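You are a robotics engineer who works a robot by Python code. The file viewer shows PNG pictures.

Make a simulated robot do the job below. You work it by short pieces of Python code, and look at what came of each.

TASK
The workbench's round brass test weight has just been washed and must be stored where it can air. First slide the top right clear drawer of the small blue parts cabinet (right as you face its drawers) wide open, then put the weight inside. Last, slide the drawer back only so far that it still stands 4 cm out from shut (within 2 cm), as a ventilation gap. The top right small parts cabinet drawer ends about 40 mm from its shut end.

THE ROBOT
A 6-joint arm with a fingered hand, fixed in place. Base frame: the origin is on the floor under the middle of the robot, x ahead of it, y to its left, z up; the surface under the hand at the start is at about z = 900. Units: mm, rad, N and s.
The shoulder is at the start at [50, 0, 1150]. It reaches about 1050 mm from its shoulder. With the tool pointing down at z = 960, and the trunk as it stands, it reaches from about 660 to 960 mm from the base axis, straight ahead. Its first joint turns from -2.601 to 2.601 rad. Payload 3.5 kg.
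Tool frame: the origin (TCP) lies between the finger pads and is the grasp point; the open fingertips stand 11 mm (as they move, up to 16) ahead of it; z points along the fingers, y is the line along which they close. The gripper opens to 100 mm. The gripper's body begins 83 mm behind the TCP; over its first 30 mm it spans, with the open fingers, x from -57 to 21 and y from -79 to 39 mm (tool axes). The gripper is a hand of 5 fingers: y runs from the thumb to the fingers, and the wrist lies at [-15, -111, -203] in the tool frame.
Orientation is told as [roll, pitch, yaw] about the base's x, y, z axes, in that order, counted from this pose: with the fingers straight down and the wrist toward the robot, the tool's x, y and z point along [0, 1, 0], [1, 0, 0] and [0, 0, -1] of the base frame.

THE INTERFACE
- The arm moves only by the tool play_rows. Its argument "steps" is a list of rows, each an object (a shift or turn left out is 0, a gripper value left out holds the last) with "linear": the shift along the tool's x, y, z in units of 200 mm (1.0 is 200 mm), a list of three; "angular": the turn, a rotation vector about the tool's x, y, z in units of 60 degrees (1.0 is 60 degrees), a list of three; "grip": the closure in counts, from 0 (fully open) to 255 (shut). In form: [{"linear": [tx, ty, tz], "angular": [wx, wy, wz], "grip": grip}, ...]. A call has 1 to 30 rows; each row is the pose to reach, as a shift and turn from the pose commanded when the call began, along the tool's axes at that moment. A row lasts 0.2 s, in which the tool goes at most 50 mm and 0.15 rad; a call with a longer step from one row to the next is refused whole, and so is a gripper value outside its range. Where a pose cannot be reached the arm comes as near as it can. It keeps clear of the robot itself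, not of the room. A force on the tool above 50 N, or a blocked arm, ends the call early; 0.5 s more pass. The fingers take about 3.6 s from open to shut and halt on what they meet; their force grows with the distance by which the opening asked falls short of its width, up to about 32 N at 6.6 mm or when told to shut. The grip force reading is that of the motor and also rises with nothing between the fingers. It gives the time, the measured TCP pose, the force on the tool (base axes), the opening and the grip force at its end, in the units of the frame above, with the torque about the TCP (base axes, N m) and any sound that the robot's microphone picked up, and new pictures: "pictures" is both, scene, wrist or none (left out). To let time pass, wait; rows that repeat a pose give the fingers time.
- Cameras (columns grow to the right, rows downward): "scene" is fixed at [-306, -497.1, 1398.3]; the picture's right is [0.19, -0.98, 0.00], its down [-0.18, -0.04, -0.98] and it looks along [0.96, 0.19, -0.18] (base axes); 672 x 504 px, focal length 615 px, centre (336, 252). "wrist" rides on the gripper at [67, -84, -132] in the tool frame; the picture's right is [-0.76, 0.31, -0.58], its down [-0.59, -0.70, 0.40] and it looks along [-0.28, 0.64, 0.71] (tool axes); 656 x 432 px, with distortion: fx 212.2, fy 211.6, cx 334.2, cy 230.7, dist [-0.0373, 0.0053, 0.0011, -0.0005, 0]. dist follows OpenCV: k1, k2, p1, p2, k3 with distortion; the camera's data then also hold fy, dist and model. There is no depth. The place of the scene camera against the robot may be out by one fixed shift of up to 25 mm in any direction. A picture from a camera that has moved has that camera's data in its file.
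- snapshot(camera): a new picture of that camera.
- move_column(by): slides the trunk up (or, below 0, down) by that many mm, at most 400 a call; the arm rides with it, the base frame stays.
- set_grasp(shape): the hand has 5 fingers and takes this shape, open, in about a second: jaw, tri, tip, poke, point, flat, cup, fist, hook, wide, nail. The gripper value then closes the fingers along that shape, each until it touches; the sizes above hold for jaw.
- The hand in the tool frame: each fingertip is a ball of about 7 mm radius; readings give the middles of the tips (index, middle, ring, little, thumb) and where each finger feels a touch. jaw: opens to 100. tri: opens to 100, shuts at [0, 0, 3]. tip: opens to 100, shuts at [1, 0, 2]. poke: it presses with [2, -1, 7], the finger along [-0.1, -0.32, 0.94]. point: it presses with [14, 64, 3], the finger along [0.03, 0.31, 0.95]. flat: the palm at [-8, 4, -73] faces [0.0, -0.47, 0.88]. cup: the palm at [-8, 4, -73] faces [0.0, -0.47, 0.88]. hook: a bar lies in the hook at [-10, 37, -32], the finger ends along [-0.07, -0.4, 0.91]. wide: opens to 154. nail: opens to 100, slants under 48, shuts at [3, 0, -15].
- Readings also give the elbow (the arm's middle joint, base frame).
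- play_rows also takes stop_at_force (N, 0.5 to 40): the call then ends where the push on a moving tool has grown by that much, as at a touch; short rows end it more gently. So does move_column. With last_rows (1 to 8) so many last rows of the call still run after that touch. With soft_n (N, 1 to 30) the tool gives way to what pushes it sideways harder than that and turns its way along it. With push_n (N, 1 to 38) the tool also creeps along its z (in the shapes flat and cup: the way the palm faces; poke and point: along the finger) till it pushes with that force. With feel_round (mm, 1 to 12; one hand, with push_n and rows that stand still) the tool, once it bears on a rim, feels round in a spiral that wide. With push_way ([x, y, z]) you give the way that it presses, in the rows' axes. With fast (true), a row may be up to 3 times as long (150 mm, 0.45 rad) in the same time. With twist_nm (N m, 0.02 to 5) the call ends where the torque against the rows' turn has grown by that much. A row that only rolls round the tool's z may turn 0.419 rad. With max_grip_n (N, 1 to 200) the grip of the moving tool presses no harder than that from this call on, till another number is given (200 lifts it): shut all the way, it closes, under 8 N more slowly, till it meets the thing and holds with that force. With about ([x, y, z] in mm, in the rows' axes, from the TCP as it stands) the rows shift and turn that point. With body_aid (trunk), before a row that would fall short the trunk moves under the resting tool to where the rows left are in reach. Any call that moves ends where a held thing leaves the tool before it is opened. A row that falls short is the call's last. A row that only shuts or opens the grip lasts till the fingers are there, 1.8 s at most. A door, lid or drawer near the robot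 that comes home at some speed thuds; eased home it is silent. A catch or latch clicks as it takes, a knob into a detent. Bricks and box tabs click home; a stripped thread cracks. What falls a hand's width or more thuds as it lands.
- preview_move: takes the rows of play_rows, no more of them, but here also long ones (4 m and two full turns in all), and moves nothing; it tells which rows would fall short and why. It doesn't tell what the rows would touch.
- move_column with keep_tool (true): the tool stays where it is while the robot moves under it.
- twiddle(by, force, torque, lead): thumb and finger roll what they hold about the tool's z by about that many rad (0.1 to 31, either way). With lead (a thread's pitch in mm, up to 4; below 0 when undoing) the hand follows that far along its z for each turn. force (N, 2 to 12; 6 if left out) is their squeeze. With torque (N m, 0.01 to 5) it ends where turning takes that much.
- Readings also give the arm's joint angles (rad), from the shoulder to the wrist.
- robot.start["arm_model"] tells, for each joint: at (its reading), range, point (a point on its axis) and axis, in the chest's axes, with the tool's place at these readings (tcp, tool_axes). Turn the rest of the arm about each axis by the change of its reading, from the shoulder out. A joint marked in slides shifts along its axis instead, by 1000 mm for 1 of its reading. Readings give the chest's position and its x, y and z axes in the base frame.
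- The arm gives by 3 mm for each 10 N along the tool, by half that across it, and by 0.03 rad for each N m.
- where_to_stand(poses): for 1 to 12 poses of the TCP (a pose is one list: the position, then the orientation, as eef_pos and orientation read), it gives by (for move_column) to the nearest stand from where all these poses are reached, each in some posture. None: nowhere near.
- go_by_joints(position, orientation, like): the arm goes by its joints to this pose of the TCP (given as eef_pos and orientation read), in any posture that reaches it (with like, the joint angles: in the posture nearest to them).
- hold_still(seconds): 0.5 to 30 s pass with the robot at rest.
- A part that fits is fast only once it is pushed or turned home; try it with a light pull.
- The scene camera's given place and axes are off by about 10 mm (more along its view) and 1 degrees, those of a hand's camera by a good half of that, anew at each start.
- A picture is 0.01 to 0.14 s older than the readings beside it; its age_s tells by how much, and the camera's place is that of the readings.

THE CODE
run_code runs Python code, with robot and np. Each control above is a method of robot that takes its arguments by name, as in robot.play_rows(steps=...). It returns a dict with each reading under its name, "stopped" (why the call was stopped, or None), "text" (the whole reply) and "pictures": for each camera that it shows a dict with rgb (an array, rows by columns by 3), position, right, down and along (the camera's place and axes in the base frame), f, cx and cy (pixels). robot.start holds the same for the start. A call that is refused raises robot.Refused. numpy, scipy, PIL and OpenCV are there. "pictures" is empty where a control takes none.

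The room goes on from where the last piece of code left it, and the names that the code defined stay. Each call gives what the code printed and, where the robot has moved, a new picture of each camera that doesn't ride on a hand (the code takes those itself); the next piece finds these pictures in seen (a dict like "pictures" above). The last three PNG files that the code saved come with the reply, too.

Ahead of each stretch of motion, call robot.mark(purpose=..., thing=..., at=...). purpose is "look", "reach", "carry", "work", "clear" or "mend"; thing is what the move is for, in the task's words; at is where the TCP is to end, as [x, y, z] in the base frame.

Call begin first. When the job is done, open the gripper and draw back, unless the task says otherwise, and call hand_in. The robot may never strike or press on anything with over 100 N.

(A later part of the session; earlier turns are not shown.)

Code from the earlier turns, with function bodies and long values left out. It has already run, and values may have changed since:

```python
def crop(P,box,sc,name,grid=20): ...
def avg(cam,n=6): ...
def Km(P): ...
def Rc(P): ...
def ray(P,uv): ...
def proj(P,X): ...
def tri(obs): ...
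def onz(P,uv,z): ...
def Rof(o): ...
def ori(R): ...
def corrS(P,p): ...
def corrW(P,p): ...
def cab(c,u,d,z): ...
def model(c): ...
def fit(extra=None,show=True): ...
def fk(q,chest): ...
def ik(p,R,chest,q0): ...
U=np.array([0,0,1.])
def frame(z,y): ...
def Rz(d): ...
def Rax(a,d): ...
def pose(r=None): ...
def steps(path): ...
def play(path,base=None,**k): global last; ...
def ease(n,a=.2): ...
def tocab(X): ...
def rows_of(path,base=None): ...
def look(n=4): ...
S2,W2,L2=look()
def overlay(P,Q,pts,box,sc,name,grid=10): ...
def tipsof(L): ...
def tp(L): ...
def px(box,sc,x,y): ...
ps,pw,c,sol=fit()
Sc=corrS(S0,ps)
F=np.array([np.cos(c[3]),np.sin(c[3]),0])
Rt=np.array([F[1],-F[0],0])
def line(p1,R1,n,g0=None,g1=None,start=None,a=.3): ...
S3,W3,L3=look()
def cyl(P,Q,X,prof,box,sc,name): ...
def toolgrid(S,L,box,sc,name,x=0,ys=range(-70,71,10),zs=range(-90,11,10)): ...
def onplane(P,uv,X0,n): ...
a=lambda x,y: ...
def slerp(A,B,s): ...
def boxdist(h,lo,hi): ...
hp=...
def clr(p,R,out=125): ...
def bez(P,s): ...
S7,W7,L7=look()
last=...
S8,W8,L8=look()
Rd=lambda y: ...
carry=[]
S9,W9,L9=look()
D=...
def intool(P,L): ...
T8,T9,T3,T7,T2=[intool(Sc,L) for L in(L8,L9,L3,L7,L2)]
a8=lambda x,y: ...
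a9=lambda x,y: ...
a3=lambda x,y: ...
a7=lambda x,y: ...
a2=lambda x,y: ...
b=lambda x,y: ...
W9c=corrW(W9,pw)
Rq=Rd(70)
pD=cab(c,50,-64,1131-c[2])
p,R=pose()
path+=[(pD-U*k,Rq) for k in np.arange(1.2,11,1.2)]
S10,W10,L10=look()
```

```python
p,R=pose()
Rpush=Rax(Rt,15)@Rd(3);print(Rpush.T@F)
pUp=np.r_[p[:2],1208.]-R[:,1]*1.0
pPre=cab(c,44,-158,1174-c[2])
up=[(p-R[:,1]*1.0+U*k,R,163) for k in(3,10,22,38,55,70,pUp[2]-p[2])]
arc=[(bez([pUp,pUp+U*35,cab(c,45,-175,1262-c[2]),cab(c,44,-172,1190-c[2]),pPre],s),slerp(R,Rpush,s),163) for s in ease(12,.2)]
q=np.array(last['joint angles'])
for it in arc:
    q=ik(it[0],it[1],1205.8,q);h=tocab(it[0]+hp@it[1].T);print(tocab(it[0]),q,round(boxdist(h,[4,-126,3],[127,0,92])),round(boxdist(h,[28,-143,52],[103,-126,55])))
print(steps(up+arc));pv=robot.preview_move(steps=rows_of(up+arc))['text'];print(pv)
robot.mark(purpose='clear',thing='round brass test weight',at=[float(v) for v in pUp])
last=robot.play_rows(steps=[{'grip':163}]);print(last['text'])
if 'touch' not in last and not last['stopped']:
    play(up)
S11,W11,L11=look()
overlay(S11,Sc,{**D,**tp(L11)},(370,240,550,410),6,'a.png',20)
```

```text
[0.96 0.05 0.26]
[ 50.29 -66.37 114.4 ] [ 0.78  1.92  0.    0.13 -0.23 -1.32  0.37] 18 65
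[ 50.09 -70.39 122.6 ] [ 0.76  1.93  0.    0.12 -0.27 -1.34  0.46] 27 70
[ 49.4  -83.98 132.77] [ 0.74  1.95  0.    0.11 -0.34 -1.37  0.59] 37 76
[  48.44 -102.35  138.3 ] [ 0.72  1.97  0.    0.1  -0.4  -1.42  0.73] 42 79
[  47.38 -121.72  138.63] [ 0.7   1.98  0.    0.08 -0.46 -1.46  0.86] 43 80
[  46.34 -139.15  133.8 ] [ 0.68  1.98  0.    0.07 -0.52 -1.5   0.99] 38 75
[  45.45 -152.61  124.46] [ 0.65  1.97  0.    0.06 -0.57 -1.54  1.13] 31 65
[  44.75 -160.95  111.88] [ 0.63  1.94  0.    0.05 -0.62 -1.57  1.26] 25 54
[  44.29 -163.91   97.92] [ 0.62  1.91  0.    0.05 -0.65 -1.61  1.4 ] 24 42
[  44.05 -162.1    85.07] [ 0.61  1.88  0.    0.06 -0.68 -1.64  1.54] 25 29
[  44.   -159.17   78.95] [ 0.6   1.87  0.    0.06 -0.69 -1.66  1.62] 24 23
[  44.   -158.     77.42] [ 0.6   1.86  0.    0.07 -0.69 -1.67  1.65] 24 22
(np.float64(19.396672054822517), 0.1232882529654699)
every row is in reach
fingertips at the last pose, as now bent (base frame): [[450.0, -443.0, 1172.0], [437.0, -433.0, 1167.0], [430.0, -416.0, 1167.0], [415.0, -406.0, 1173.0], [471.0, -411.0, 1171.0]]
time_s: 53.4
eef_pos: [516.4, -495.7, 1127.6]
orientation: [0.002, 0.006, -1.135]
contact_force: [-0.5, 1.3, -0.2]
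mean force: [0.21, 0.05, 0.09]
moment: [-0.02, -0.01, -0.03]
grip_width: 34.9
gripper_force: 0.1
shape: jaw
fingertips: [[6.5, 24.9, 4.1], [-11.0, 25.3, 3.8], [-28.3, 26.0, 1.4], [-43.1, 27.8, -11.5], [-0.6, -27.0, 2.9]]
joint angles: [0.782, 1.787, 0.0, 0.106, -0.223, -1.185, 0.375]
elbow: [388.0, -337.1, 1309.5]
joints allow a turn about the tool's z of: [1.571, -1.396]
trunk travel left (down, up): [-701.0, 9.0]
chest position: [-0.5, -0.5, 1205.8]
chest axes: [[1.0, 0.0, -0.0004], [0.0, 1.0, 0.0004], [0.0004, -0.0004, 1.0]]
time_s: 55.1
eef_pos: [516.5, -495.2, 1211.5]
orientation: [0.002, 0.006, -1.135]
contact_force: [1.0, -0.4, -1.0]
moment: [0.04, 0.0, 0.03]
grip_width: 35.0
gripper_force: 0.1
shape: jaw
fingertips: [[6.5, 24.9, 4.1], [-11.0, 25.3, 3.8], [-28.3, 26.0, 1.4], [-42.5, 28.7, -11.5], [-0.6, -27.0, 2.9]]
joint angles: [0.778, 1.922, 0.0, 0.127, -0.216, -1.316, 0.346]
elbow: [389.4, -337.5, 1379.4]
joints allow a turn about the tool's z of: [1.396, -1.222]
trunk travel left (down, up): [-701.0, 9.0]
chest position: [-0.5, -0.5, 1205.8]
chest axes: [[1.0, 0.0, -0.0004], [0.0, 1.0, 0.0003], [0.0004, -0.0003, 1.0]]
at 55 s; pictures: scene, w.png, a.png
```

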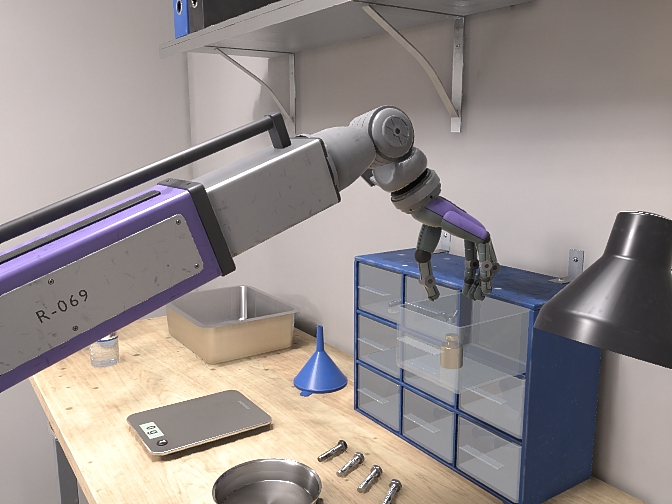

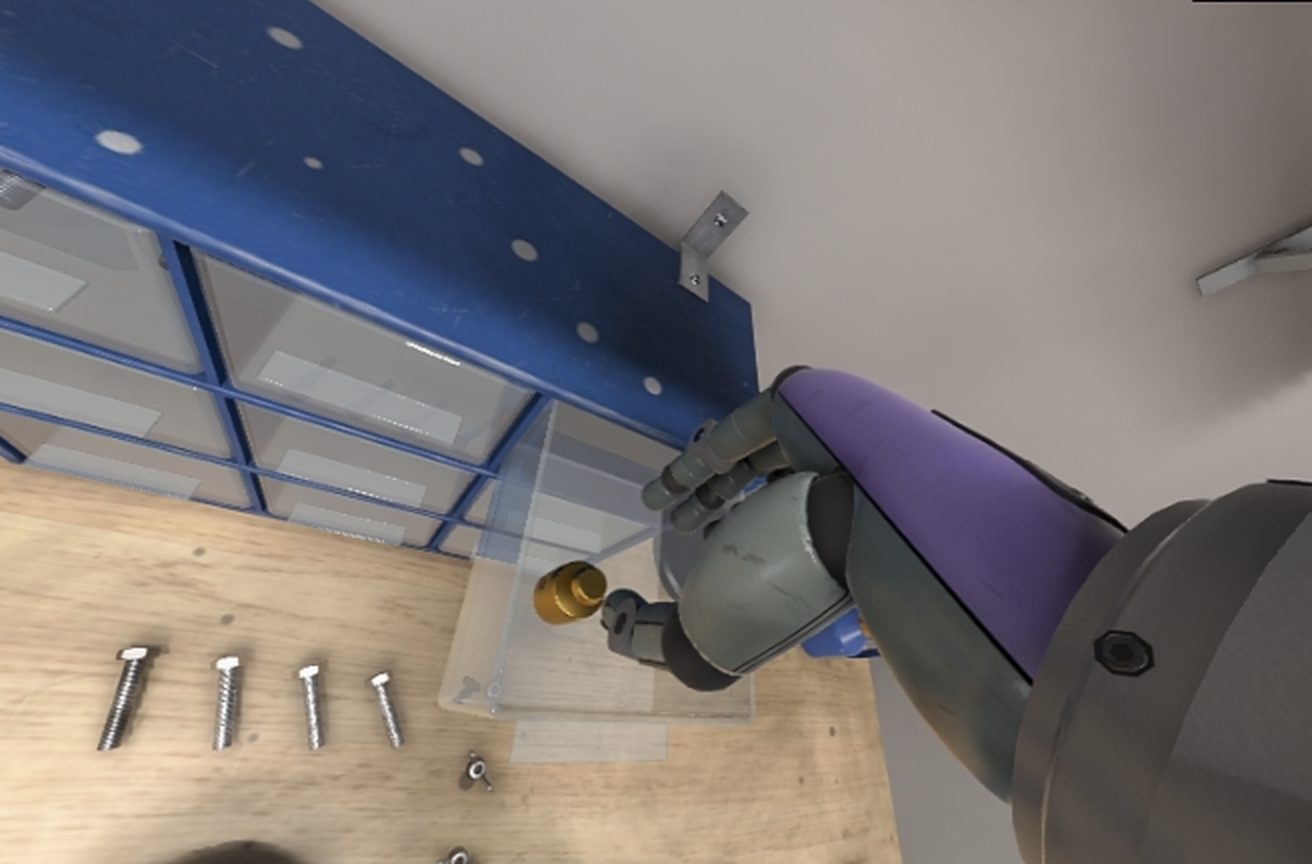

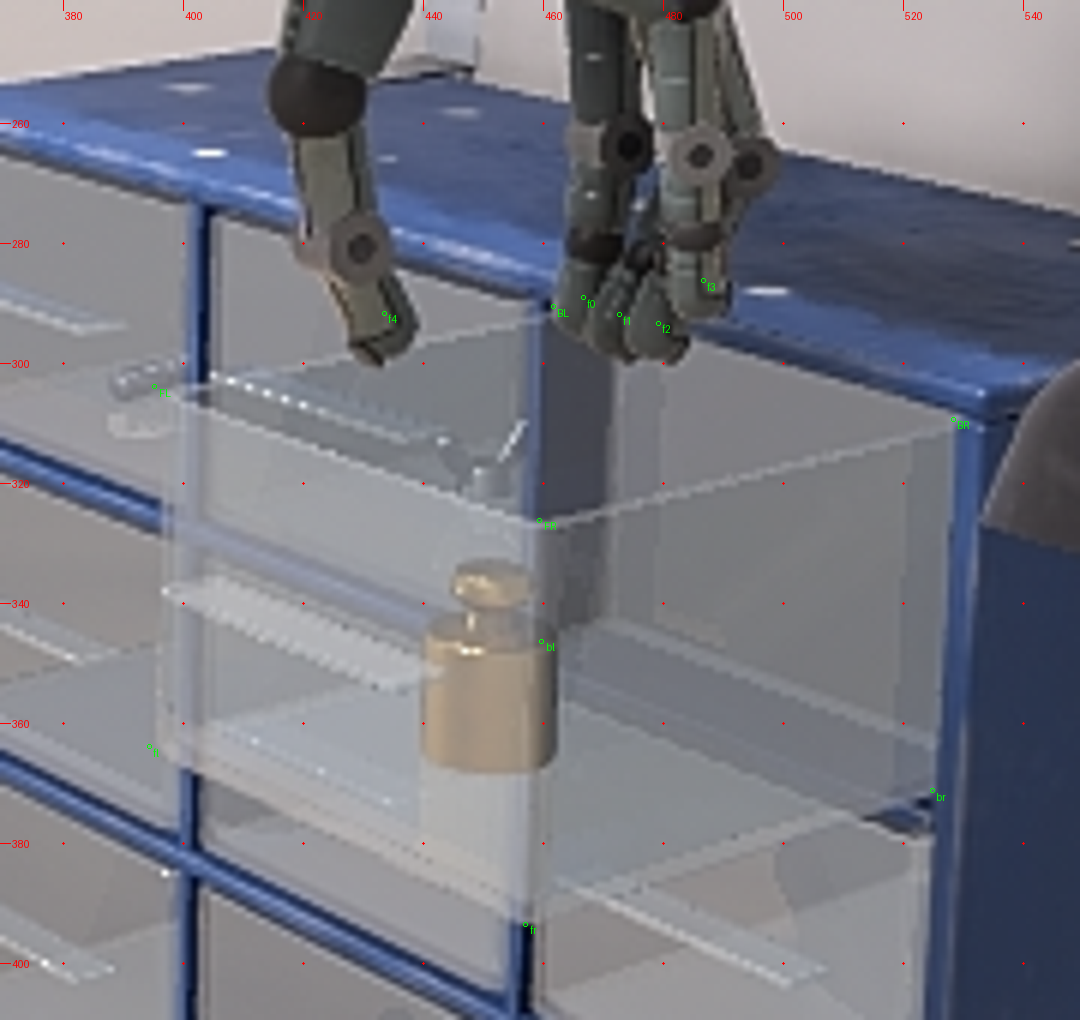

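```python
robot.mark(purpose='reach',thing='top right clear drawer (its front)',at=[float(v) for v in pPre])
p,R=pose()
arc=[(bez([p,p+U*25,cab(c,45,-175,1255-c[2]),cab(c,44,-170,1190-c[2]),pPre],s),slerp(R,Rpush,s),163) for s in ease(12,.2)]
play(arc)
if not last['stopped'] and 'touch' not in last:
    pE=cab(c,44,-57.5,1174-c[2])
    robot.mark(purpose='work',thing='top right clear drawer: slide back to a 4 cm gap',at=[float(v) for v in pE])
    play(line(pE,Rpush,24,a=.15),stop_at_force=10)
print(tocab(pose()[0]))
S12,W12,L12=look()
def Dm(out):
    d=-1.5-out
    return {n:cab(c,*v) for n,v in dict(FL=(6.9,d,91),FR=(123.7,d,91),fl=(6.5,d,4),fr=(123.7,d,4),tR=(102.6,-17.7-out,53.4),tL=(28.2,-17.7-out,53.4)).items()}
overlay(S12,Sc,Dm(40),(400,260,550,400),7,'a.png',20);overlay(W12,corrW(W12,pw),Dm(40),(130,100,420,400),4,'b.png',20)
```

```text
time_s: 57.8
eef_pos: [454.0, -427.2, 1171.1]
orientation: [0.264, -0.014, -2.302]
contact_force: [0.7, 0.4, 1.0]
moment: [0.01, 0.03, 0.02]
grip_width: 35.0
gripper_force: 0.1
shape: jaw
fingertips: [[6.5, 24.9, 4.1], [-11.0, 25.3, 3.8], [-28.3, 26.0, 1.4], [-42.5, 28.7, -11.5], [-0.6, -27.0, 2.9]]
joint angles: [0.604, 1.862, 0.0, 0.065, -0.691, -1.669, 1.648]
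elbow: [402.2, -238.8, 1332.7]
joints allow a turn about the tool's z of: [0.524, -0.524]
trunk travel left (down, up): [-701.0, 9.0]
chest position: [-0.5, -0.2, 1205.8]
chest axes: [[1.0, 0.0, -0.0004], [0.0, 1.0, 0.0001], [0.0004, -0.0001, 1.0]]
time_s: 63.2
eef_pos: [527.5, -496.3, 1173.2]
orientation: [0.262, -0.014, -2.301]
contact_force: [-0.1, 0.8, 0.5]
moment: [-0.03, 0.02, 0.01]
grip_width: 35.3
gripper_force: 0.1
shape: jaw
fingertips: [[6.5, 24.9, 4.1], [-11.0, 25.3, 3.8], [-28.3, 26.0, 1.4], [-42.5, 28.7, -11.5], [-0.6, -27.0, 2.9]]
touch: [[12.6, 25.6, 6.1], -, -, -, -]
joint angles: [0.628, 1.82, 0.0, 0.162, -0.684, -1.621, 1.653]
elbow: [474.8, -308.6, 1339.2]
joints allow a turn about the tool's z of: [0.698, -3.665]
trunk travel left (down, up): [-701.0, 9.0]
chest position: [-0.4, -0.3, 1205.8]
chest axes: [[1.0, 0.0, -0.0005], [0.0, 1.0, 0.0002], [0.0005, -0.0002, 1.0]]
[ 43.46 -57.06  76.62]
at 63 s; pictures: scene, w.png, a.png, b.png
```

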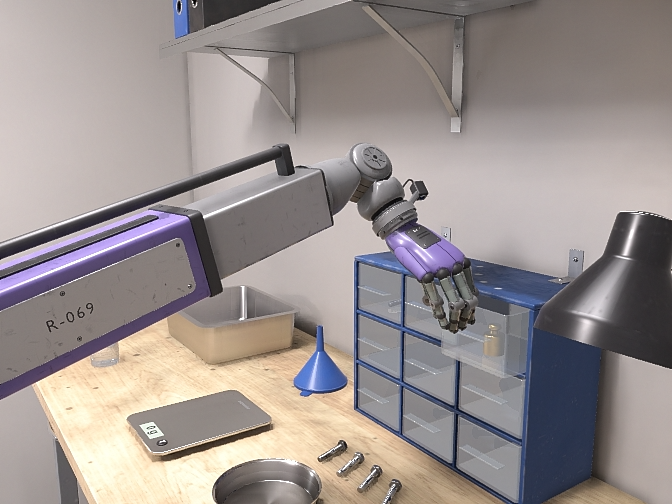

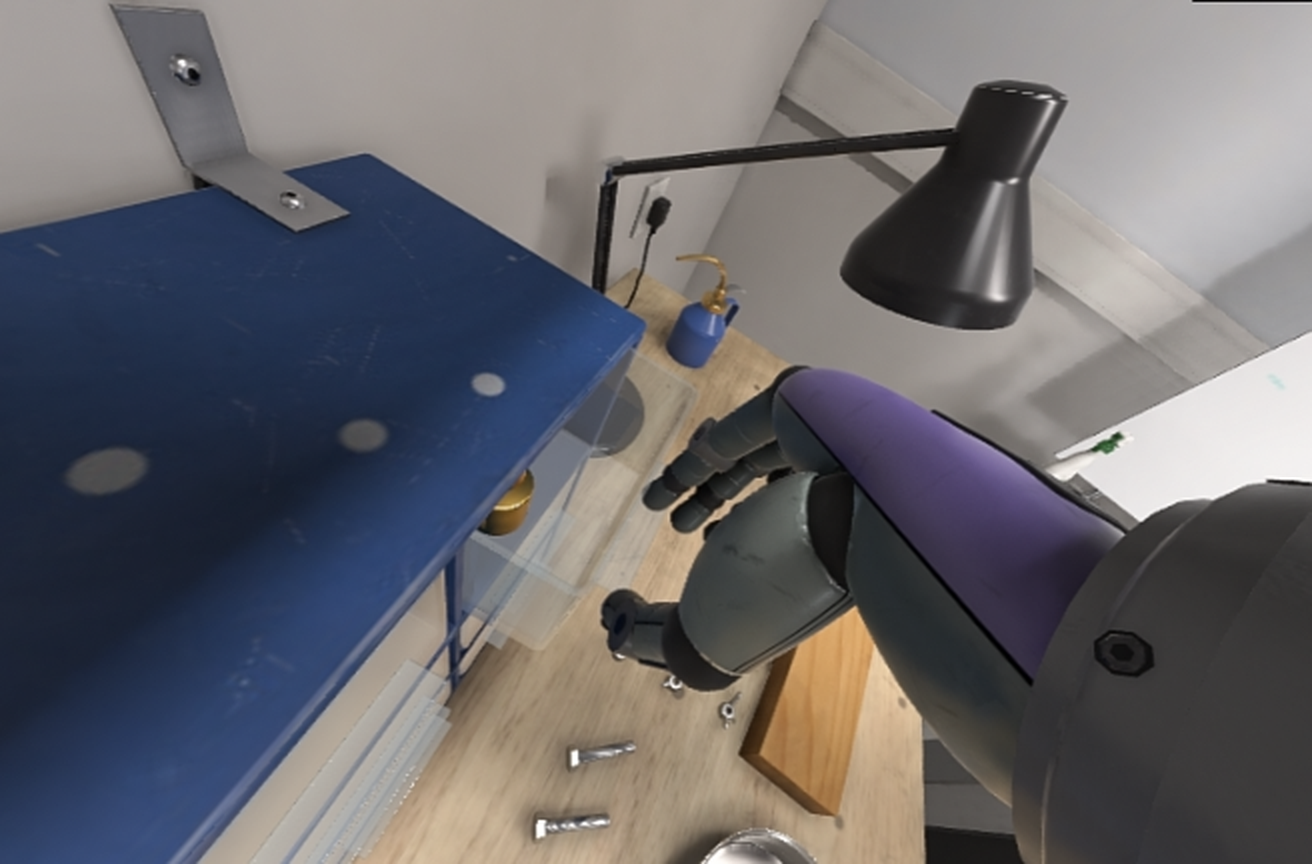

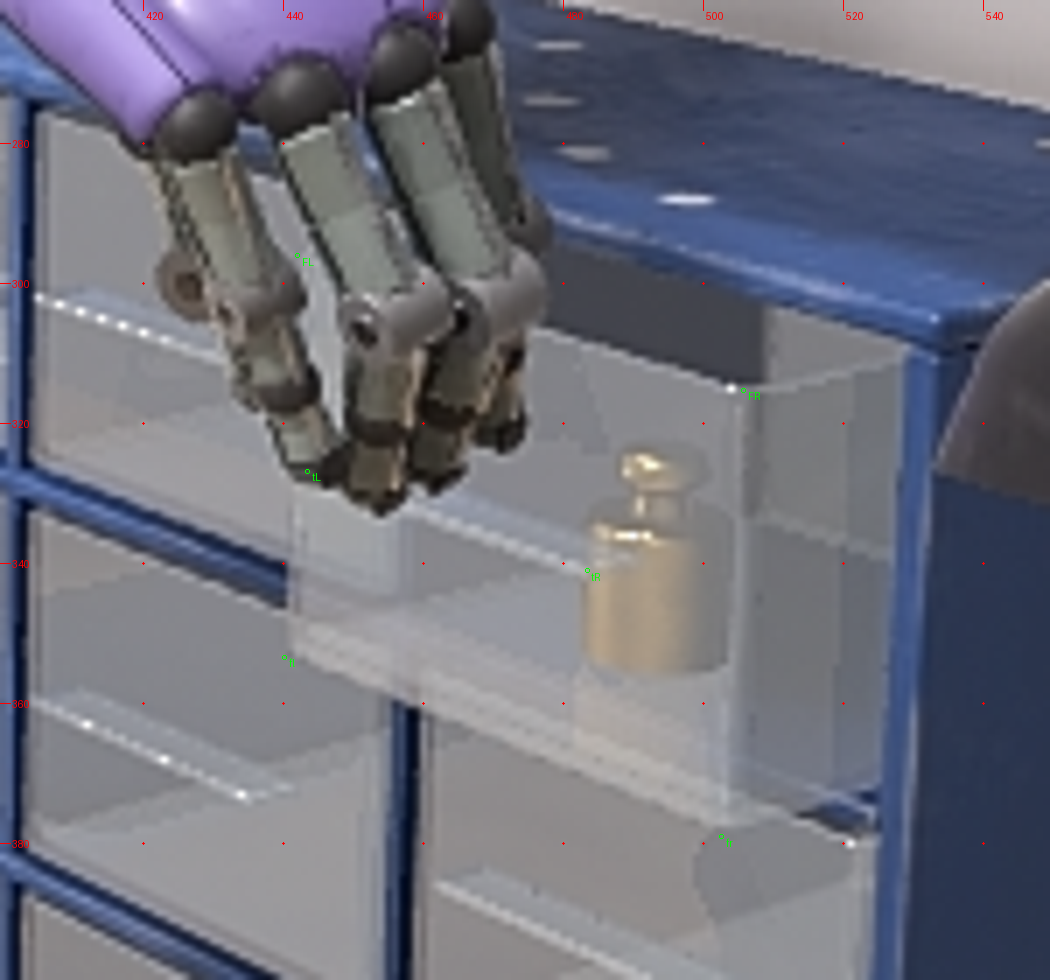

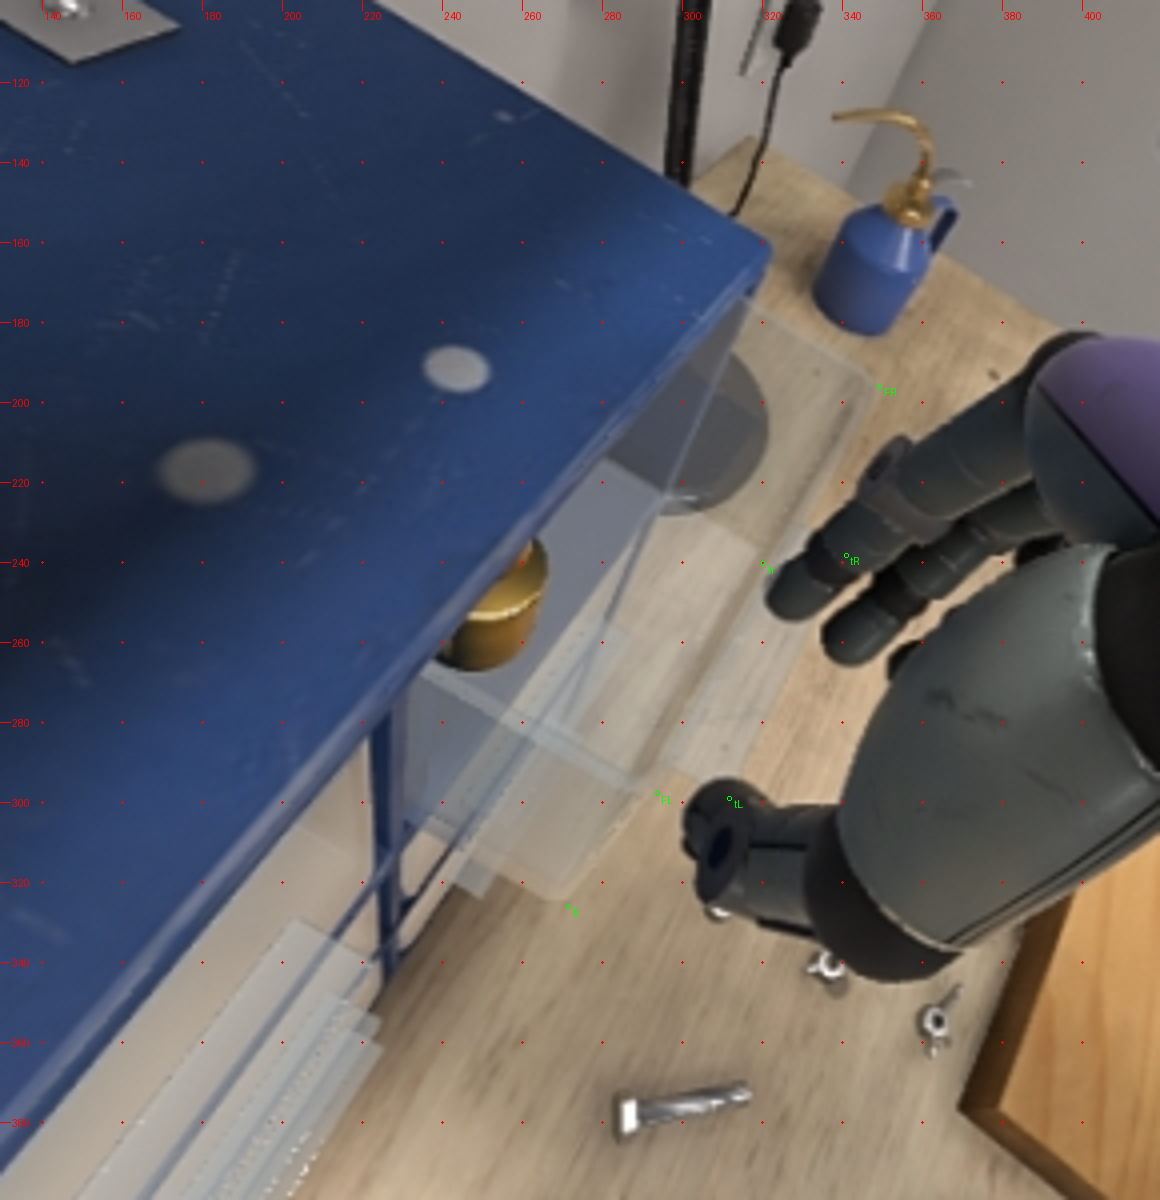

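```python
p,R=pose();pZ=p-F*95+U*70
robot.mark(purpose='clear',thing='top right clear drawer',at=[float(v) for v in pZ])
play([(bez([p,p-F*55+U*15,pZ],s),R,163*(1-np.clip((s-.1)/.7,0,1))) for s in ease(11,.25)])
S13,W13,L13=look()
overlay(S13,Sc,Dm(40),(400,260,550,400),7,'a.png',20)
```

```text
time_s: 65.8
eef_pos: [460.3, -429.2, 1244.0]
orientation: [0.261, -0.013, -2.301]
contact_force: [-0.3, 0.8, -0.9]
moment: [0.02, 0.0, 0.0]
grip_width: 99.9
gripper_force: 0.1
shape: jaw
fingertips: [[6.1, 55.3, 0.2], [-11.4, 56.8, 4.7], [-28.2, 57.1, 0.7], [-43.6, 52.9, -21.0], [-0.2, -58.3, 3.0]]
joint angles: [0.6, 1.983, 0.0, 0.098, -0.702, -1.761, 1.569]
elbow: [411.1, -249.5, 1396.7]
joints allow a turn about the tool's z of: [0.349, -1.047]
trunk travel left (down, up): [-701.0, 9.0]
chest position: [-0.5, -0.3, 1205.8]
chest axes: [[1.0, 0.0, -0.0004], [0.0, 1.0, 0.0001], [0.0004, -0.0001, 1.0]]
at 66 s; pictures: scene, w.png, a.png
```

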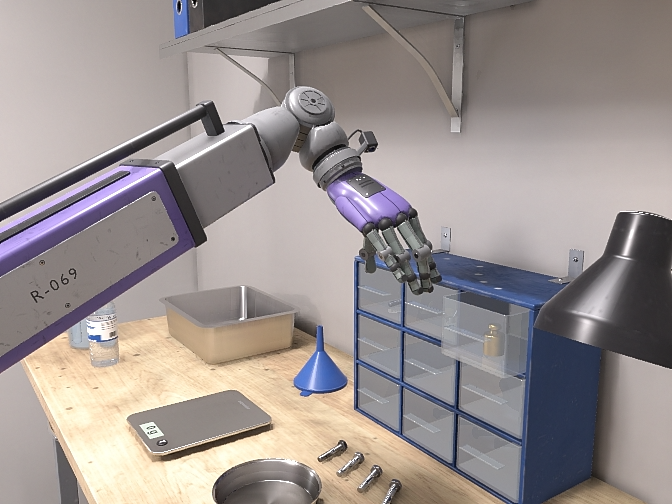

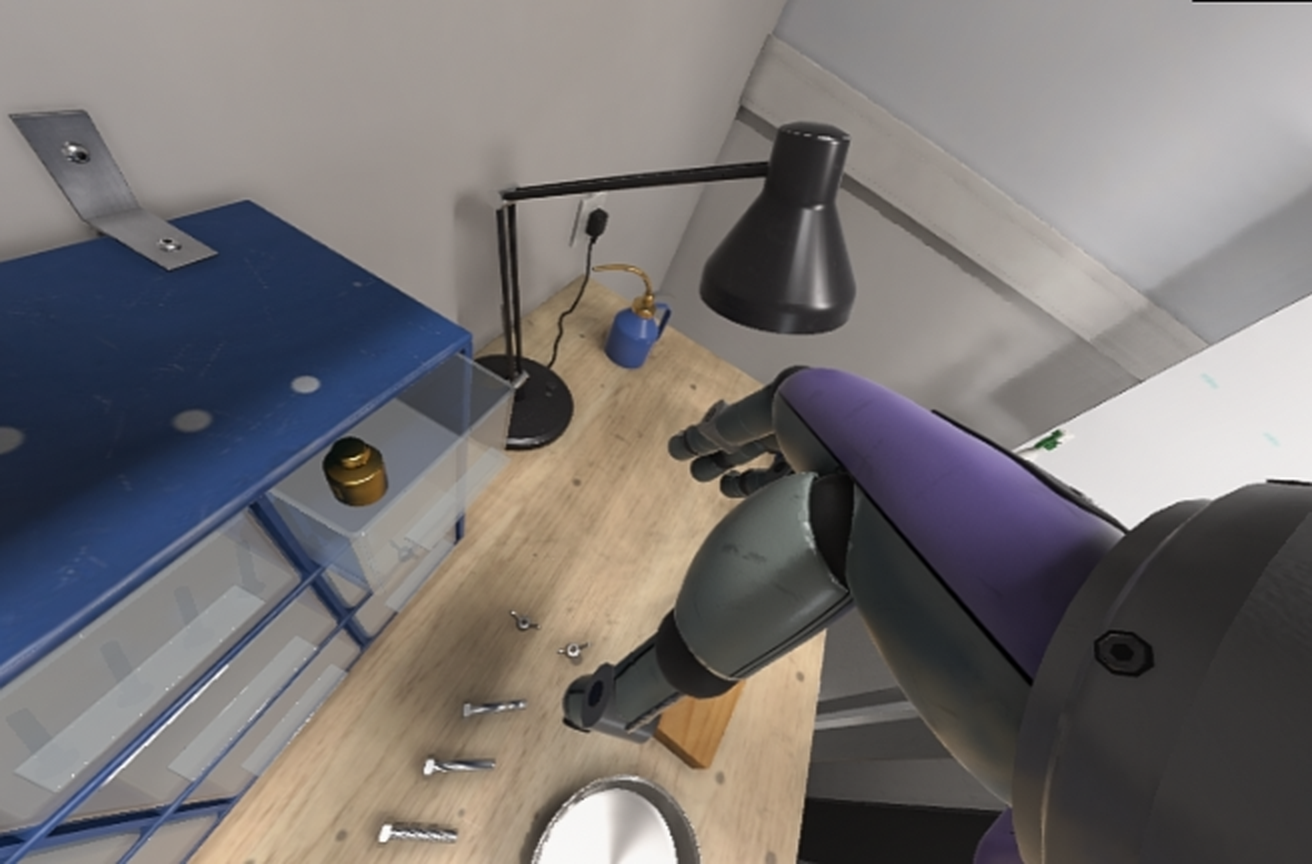

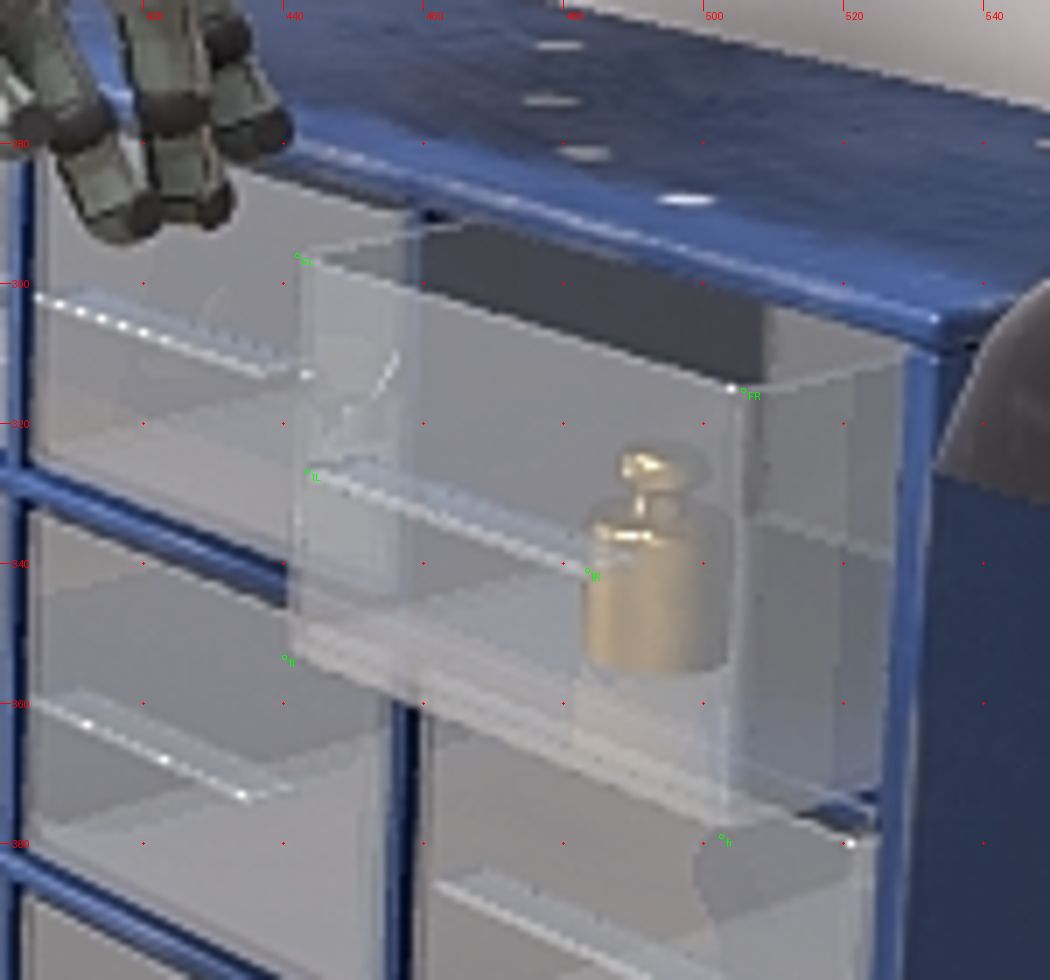

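Request:
hand_in()

```text
Handed in.
```

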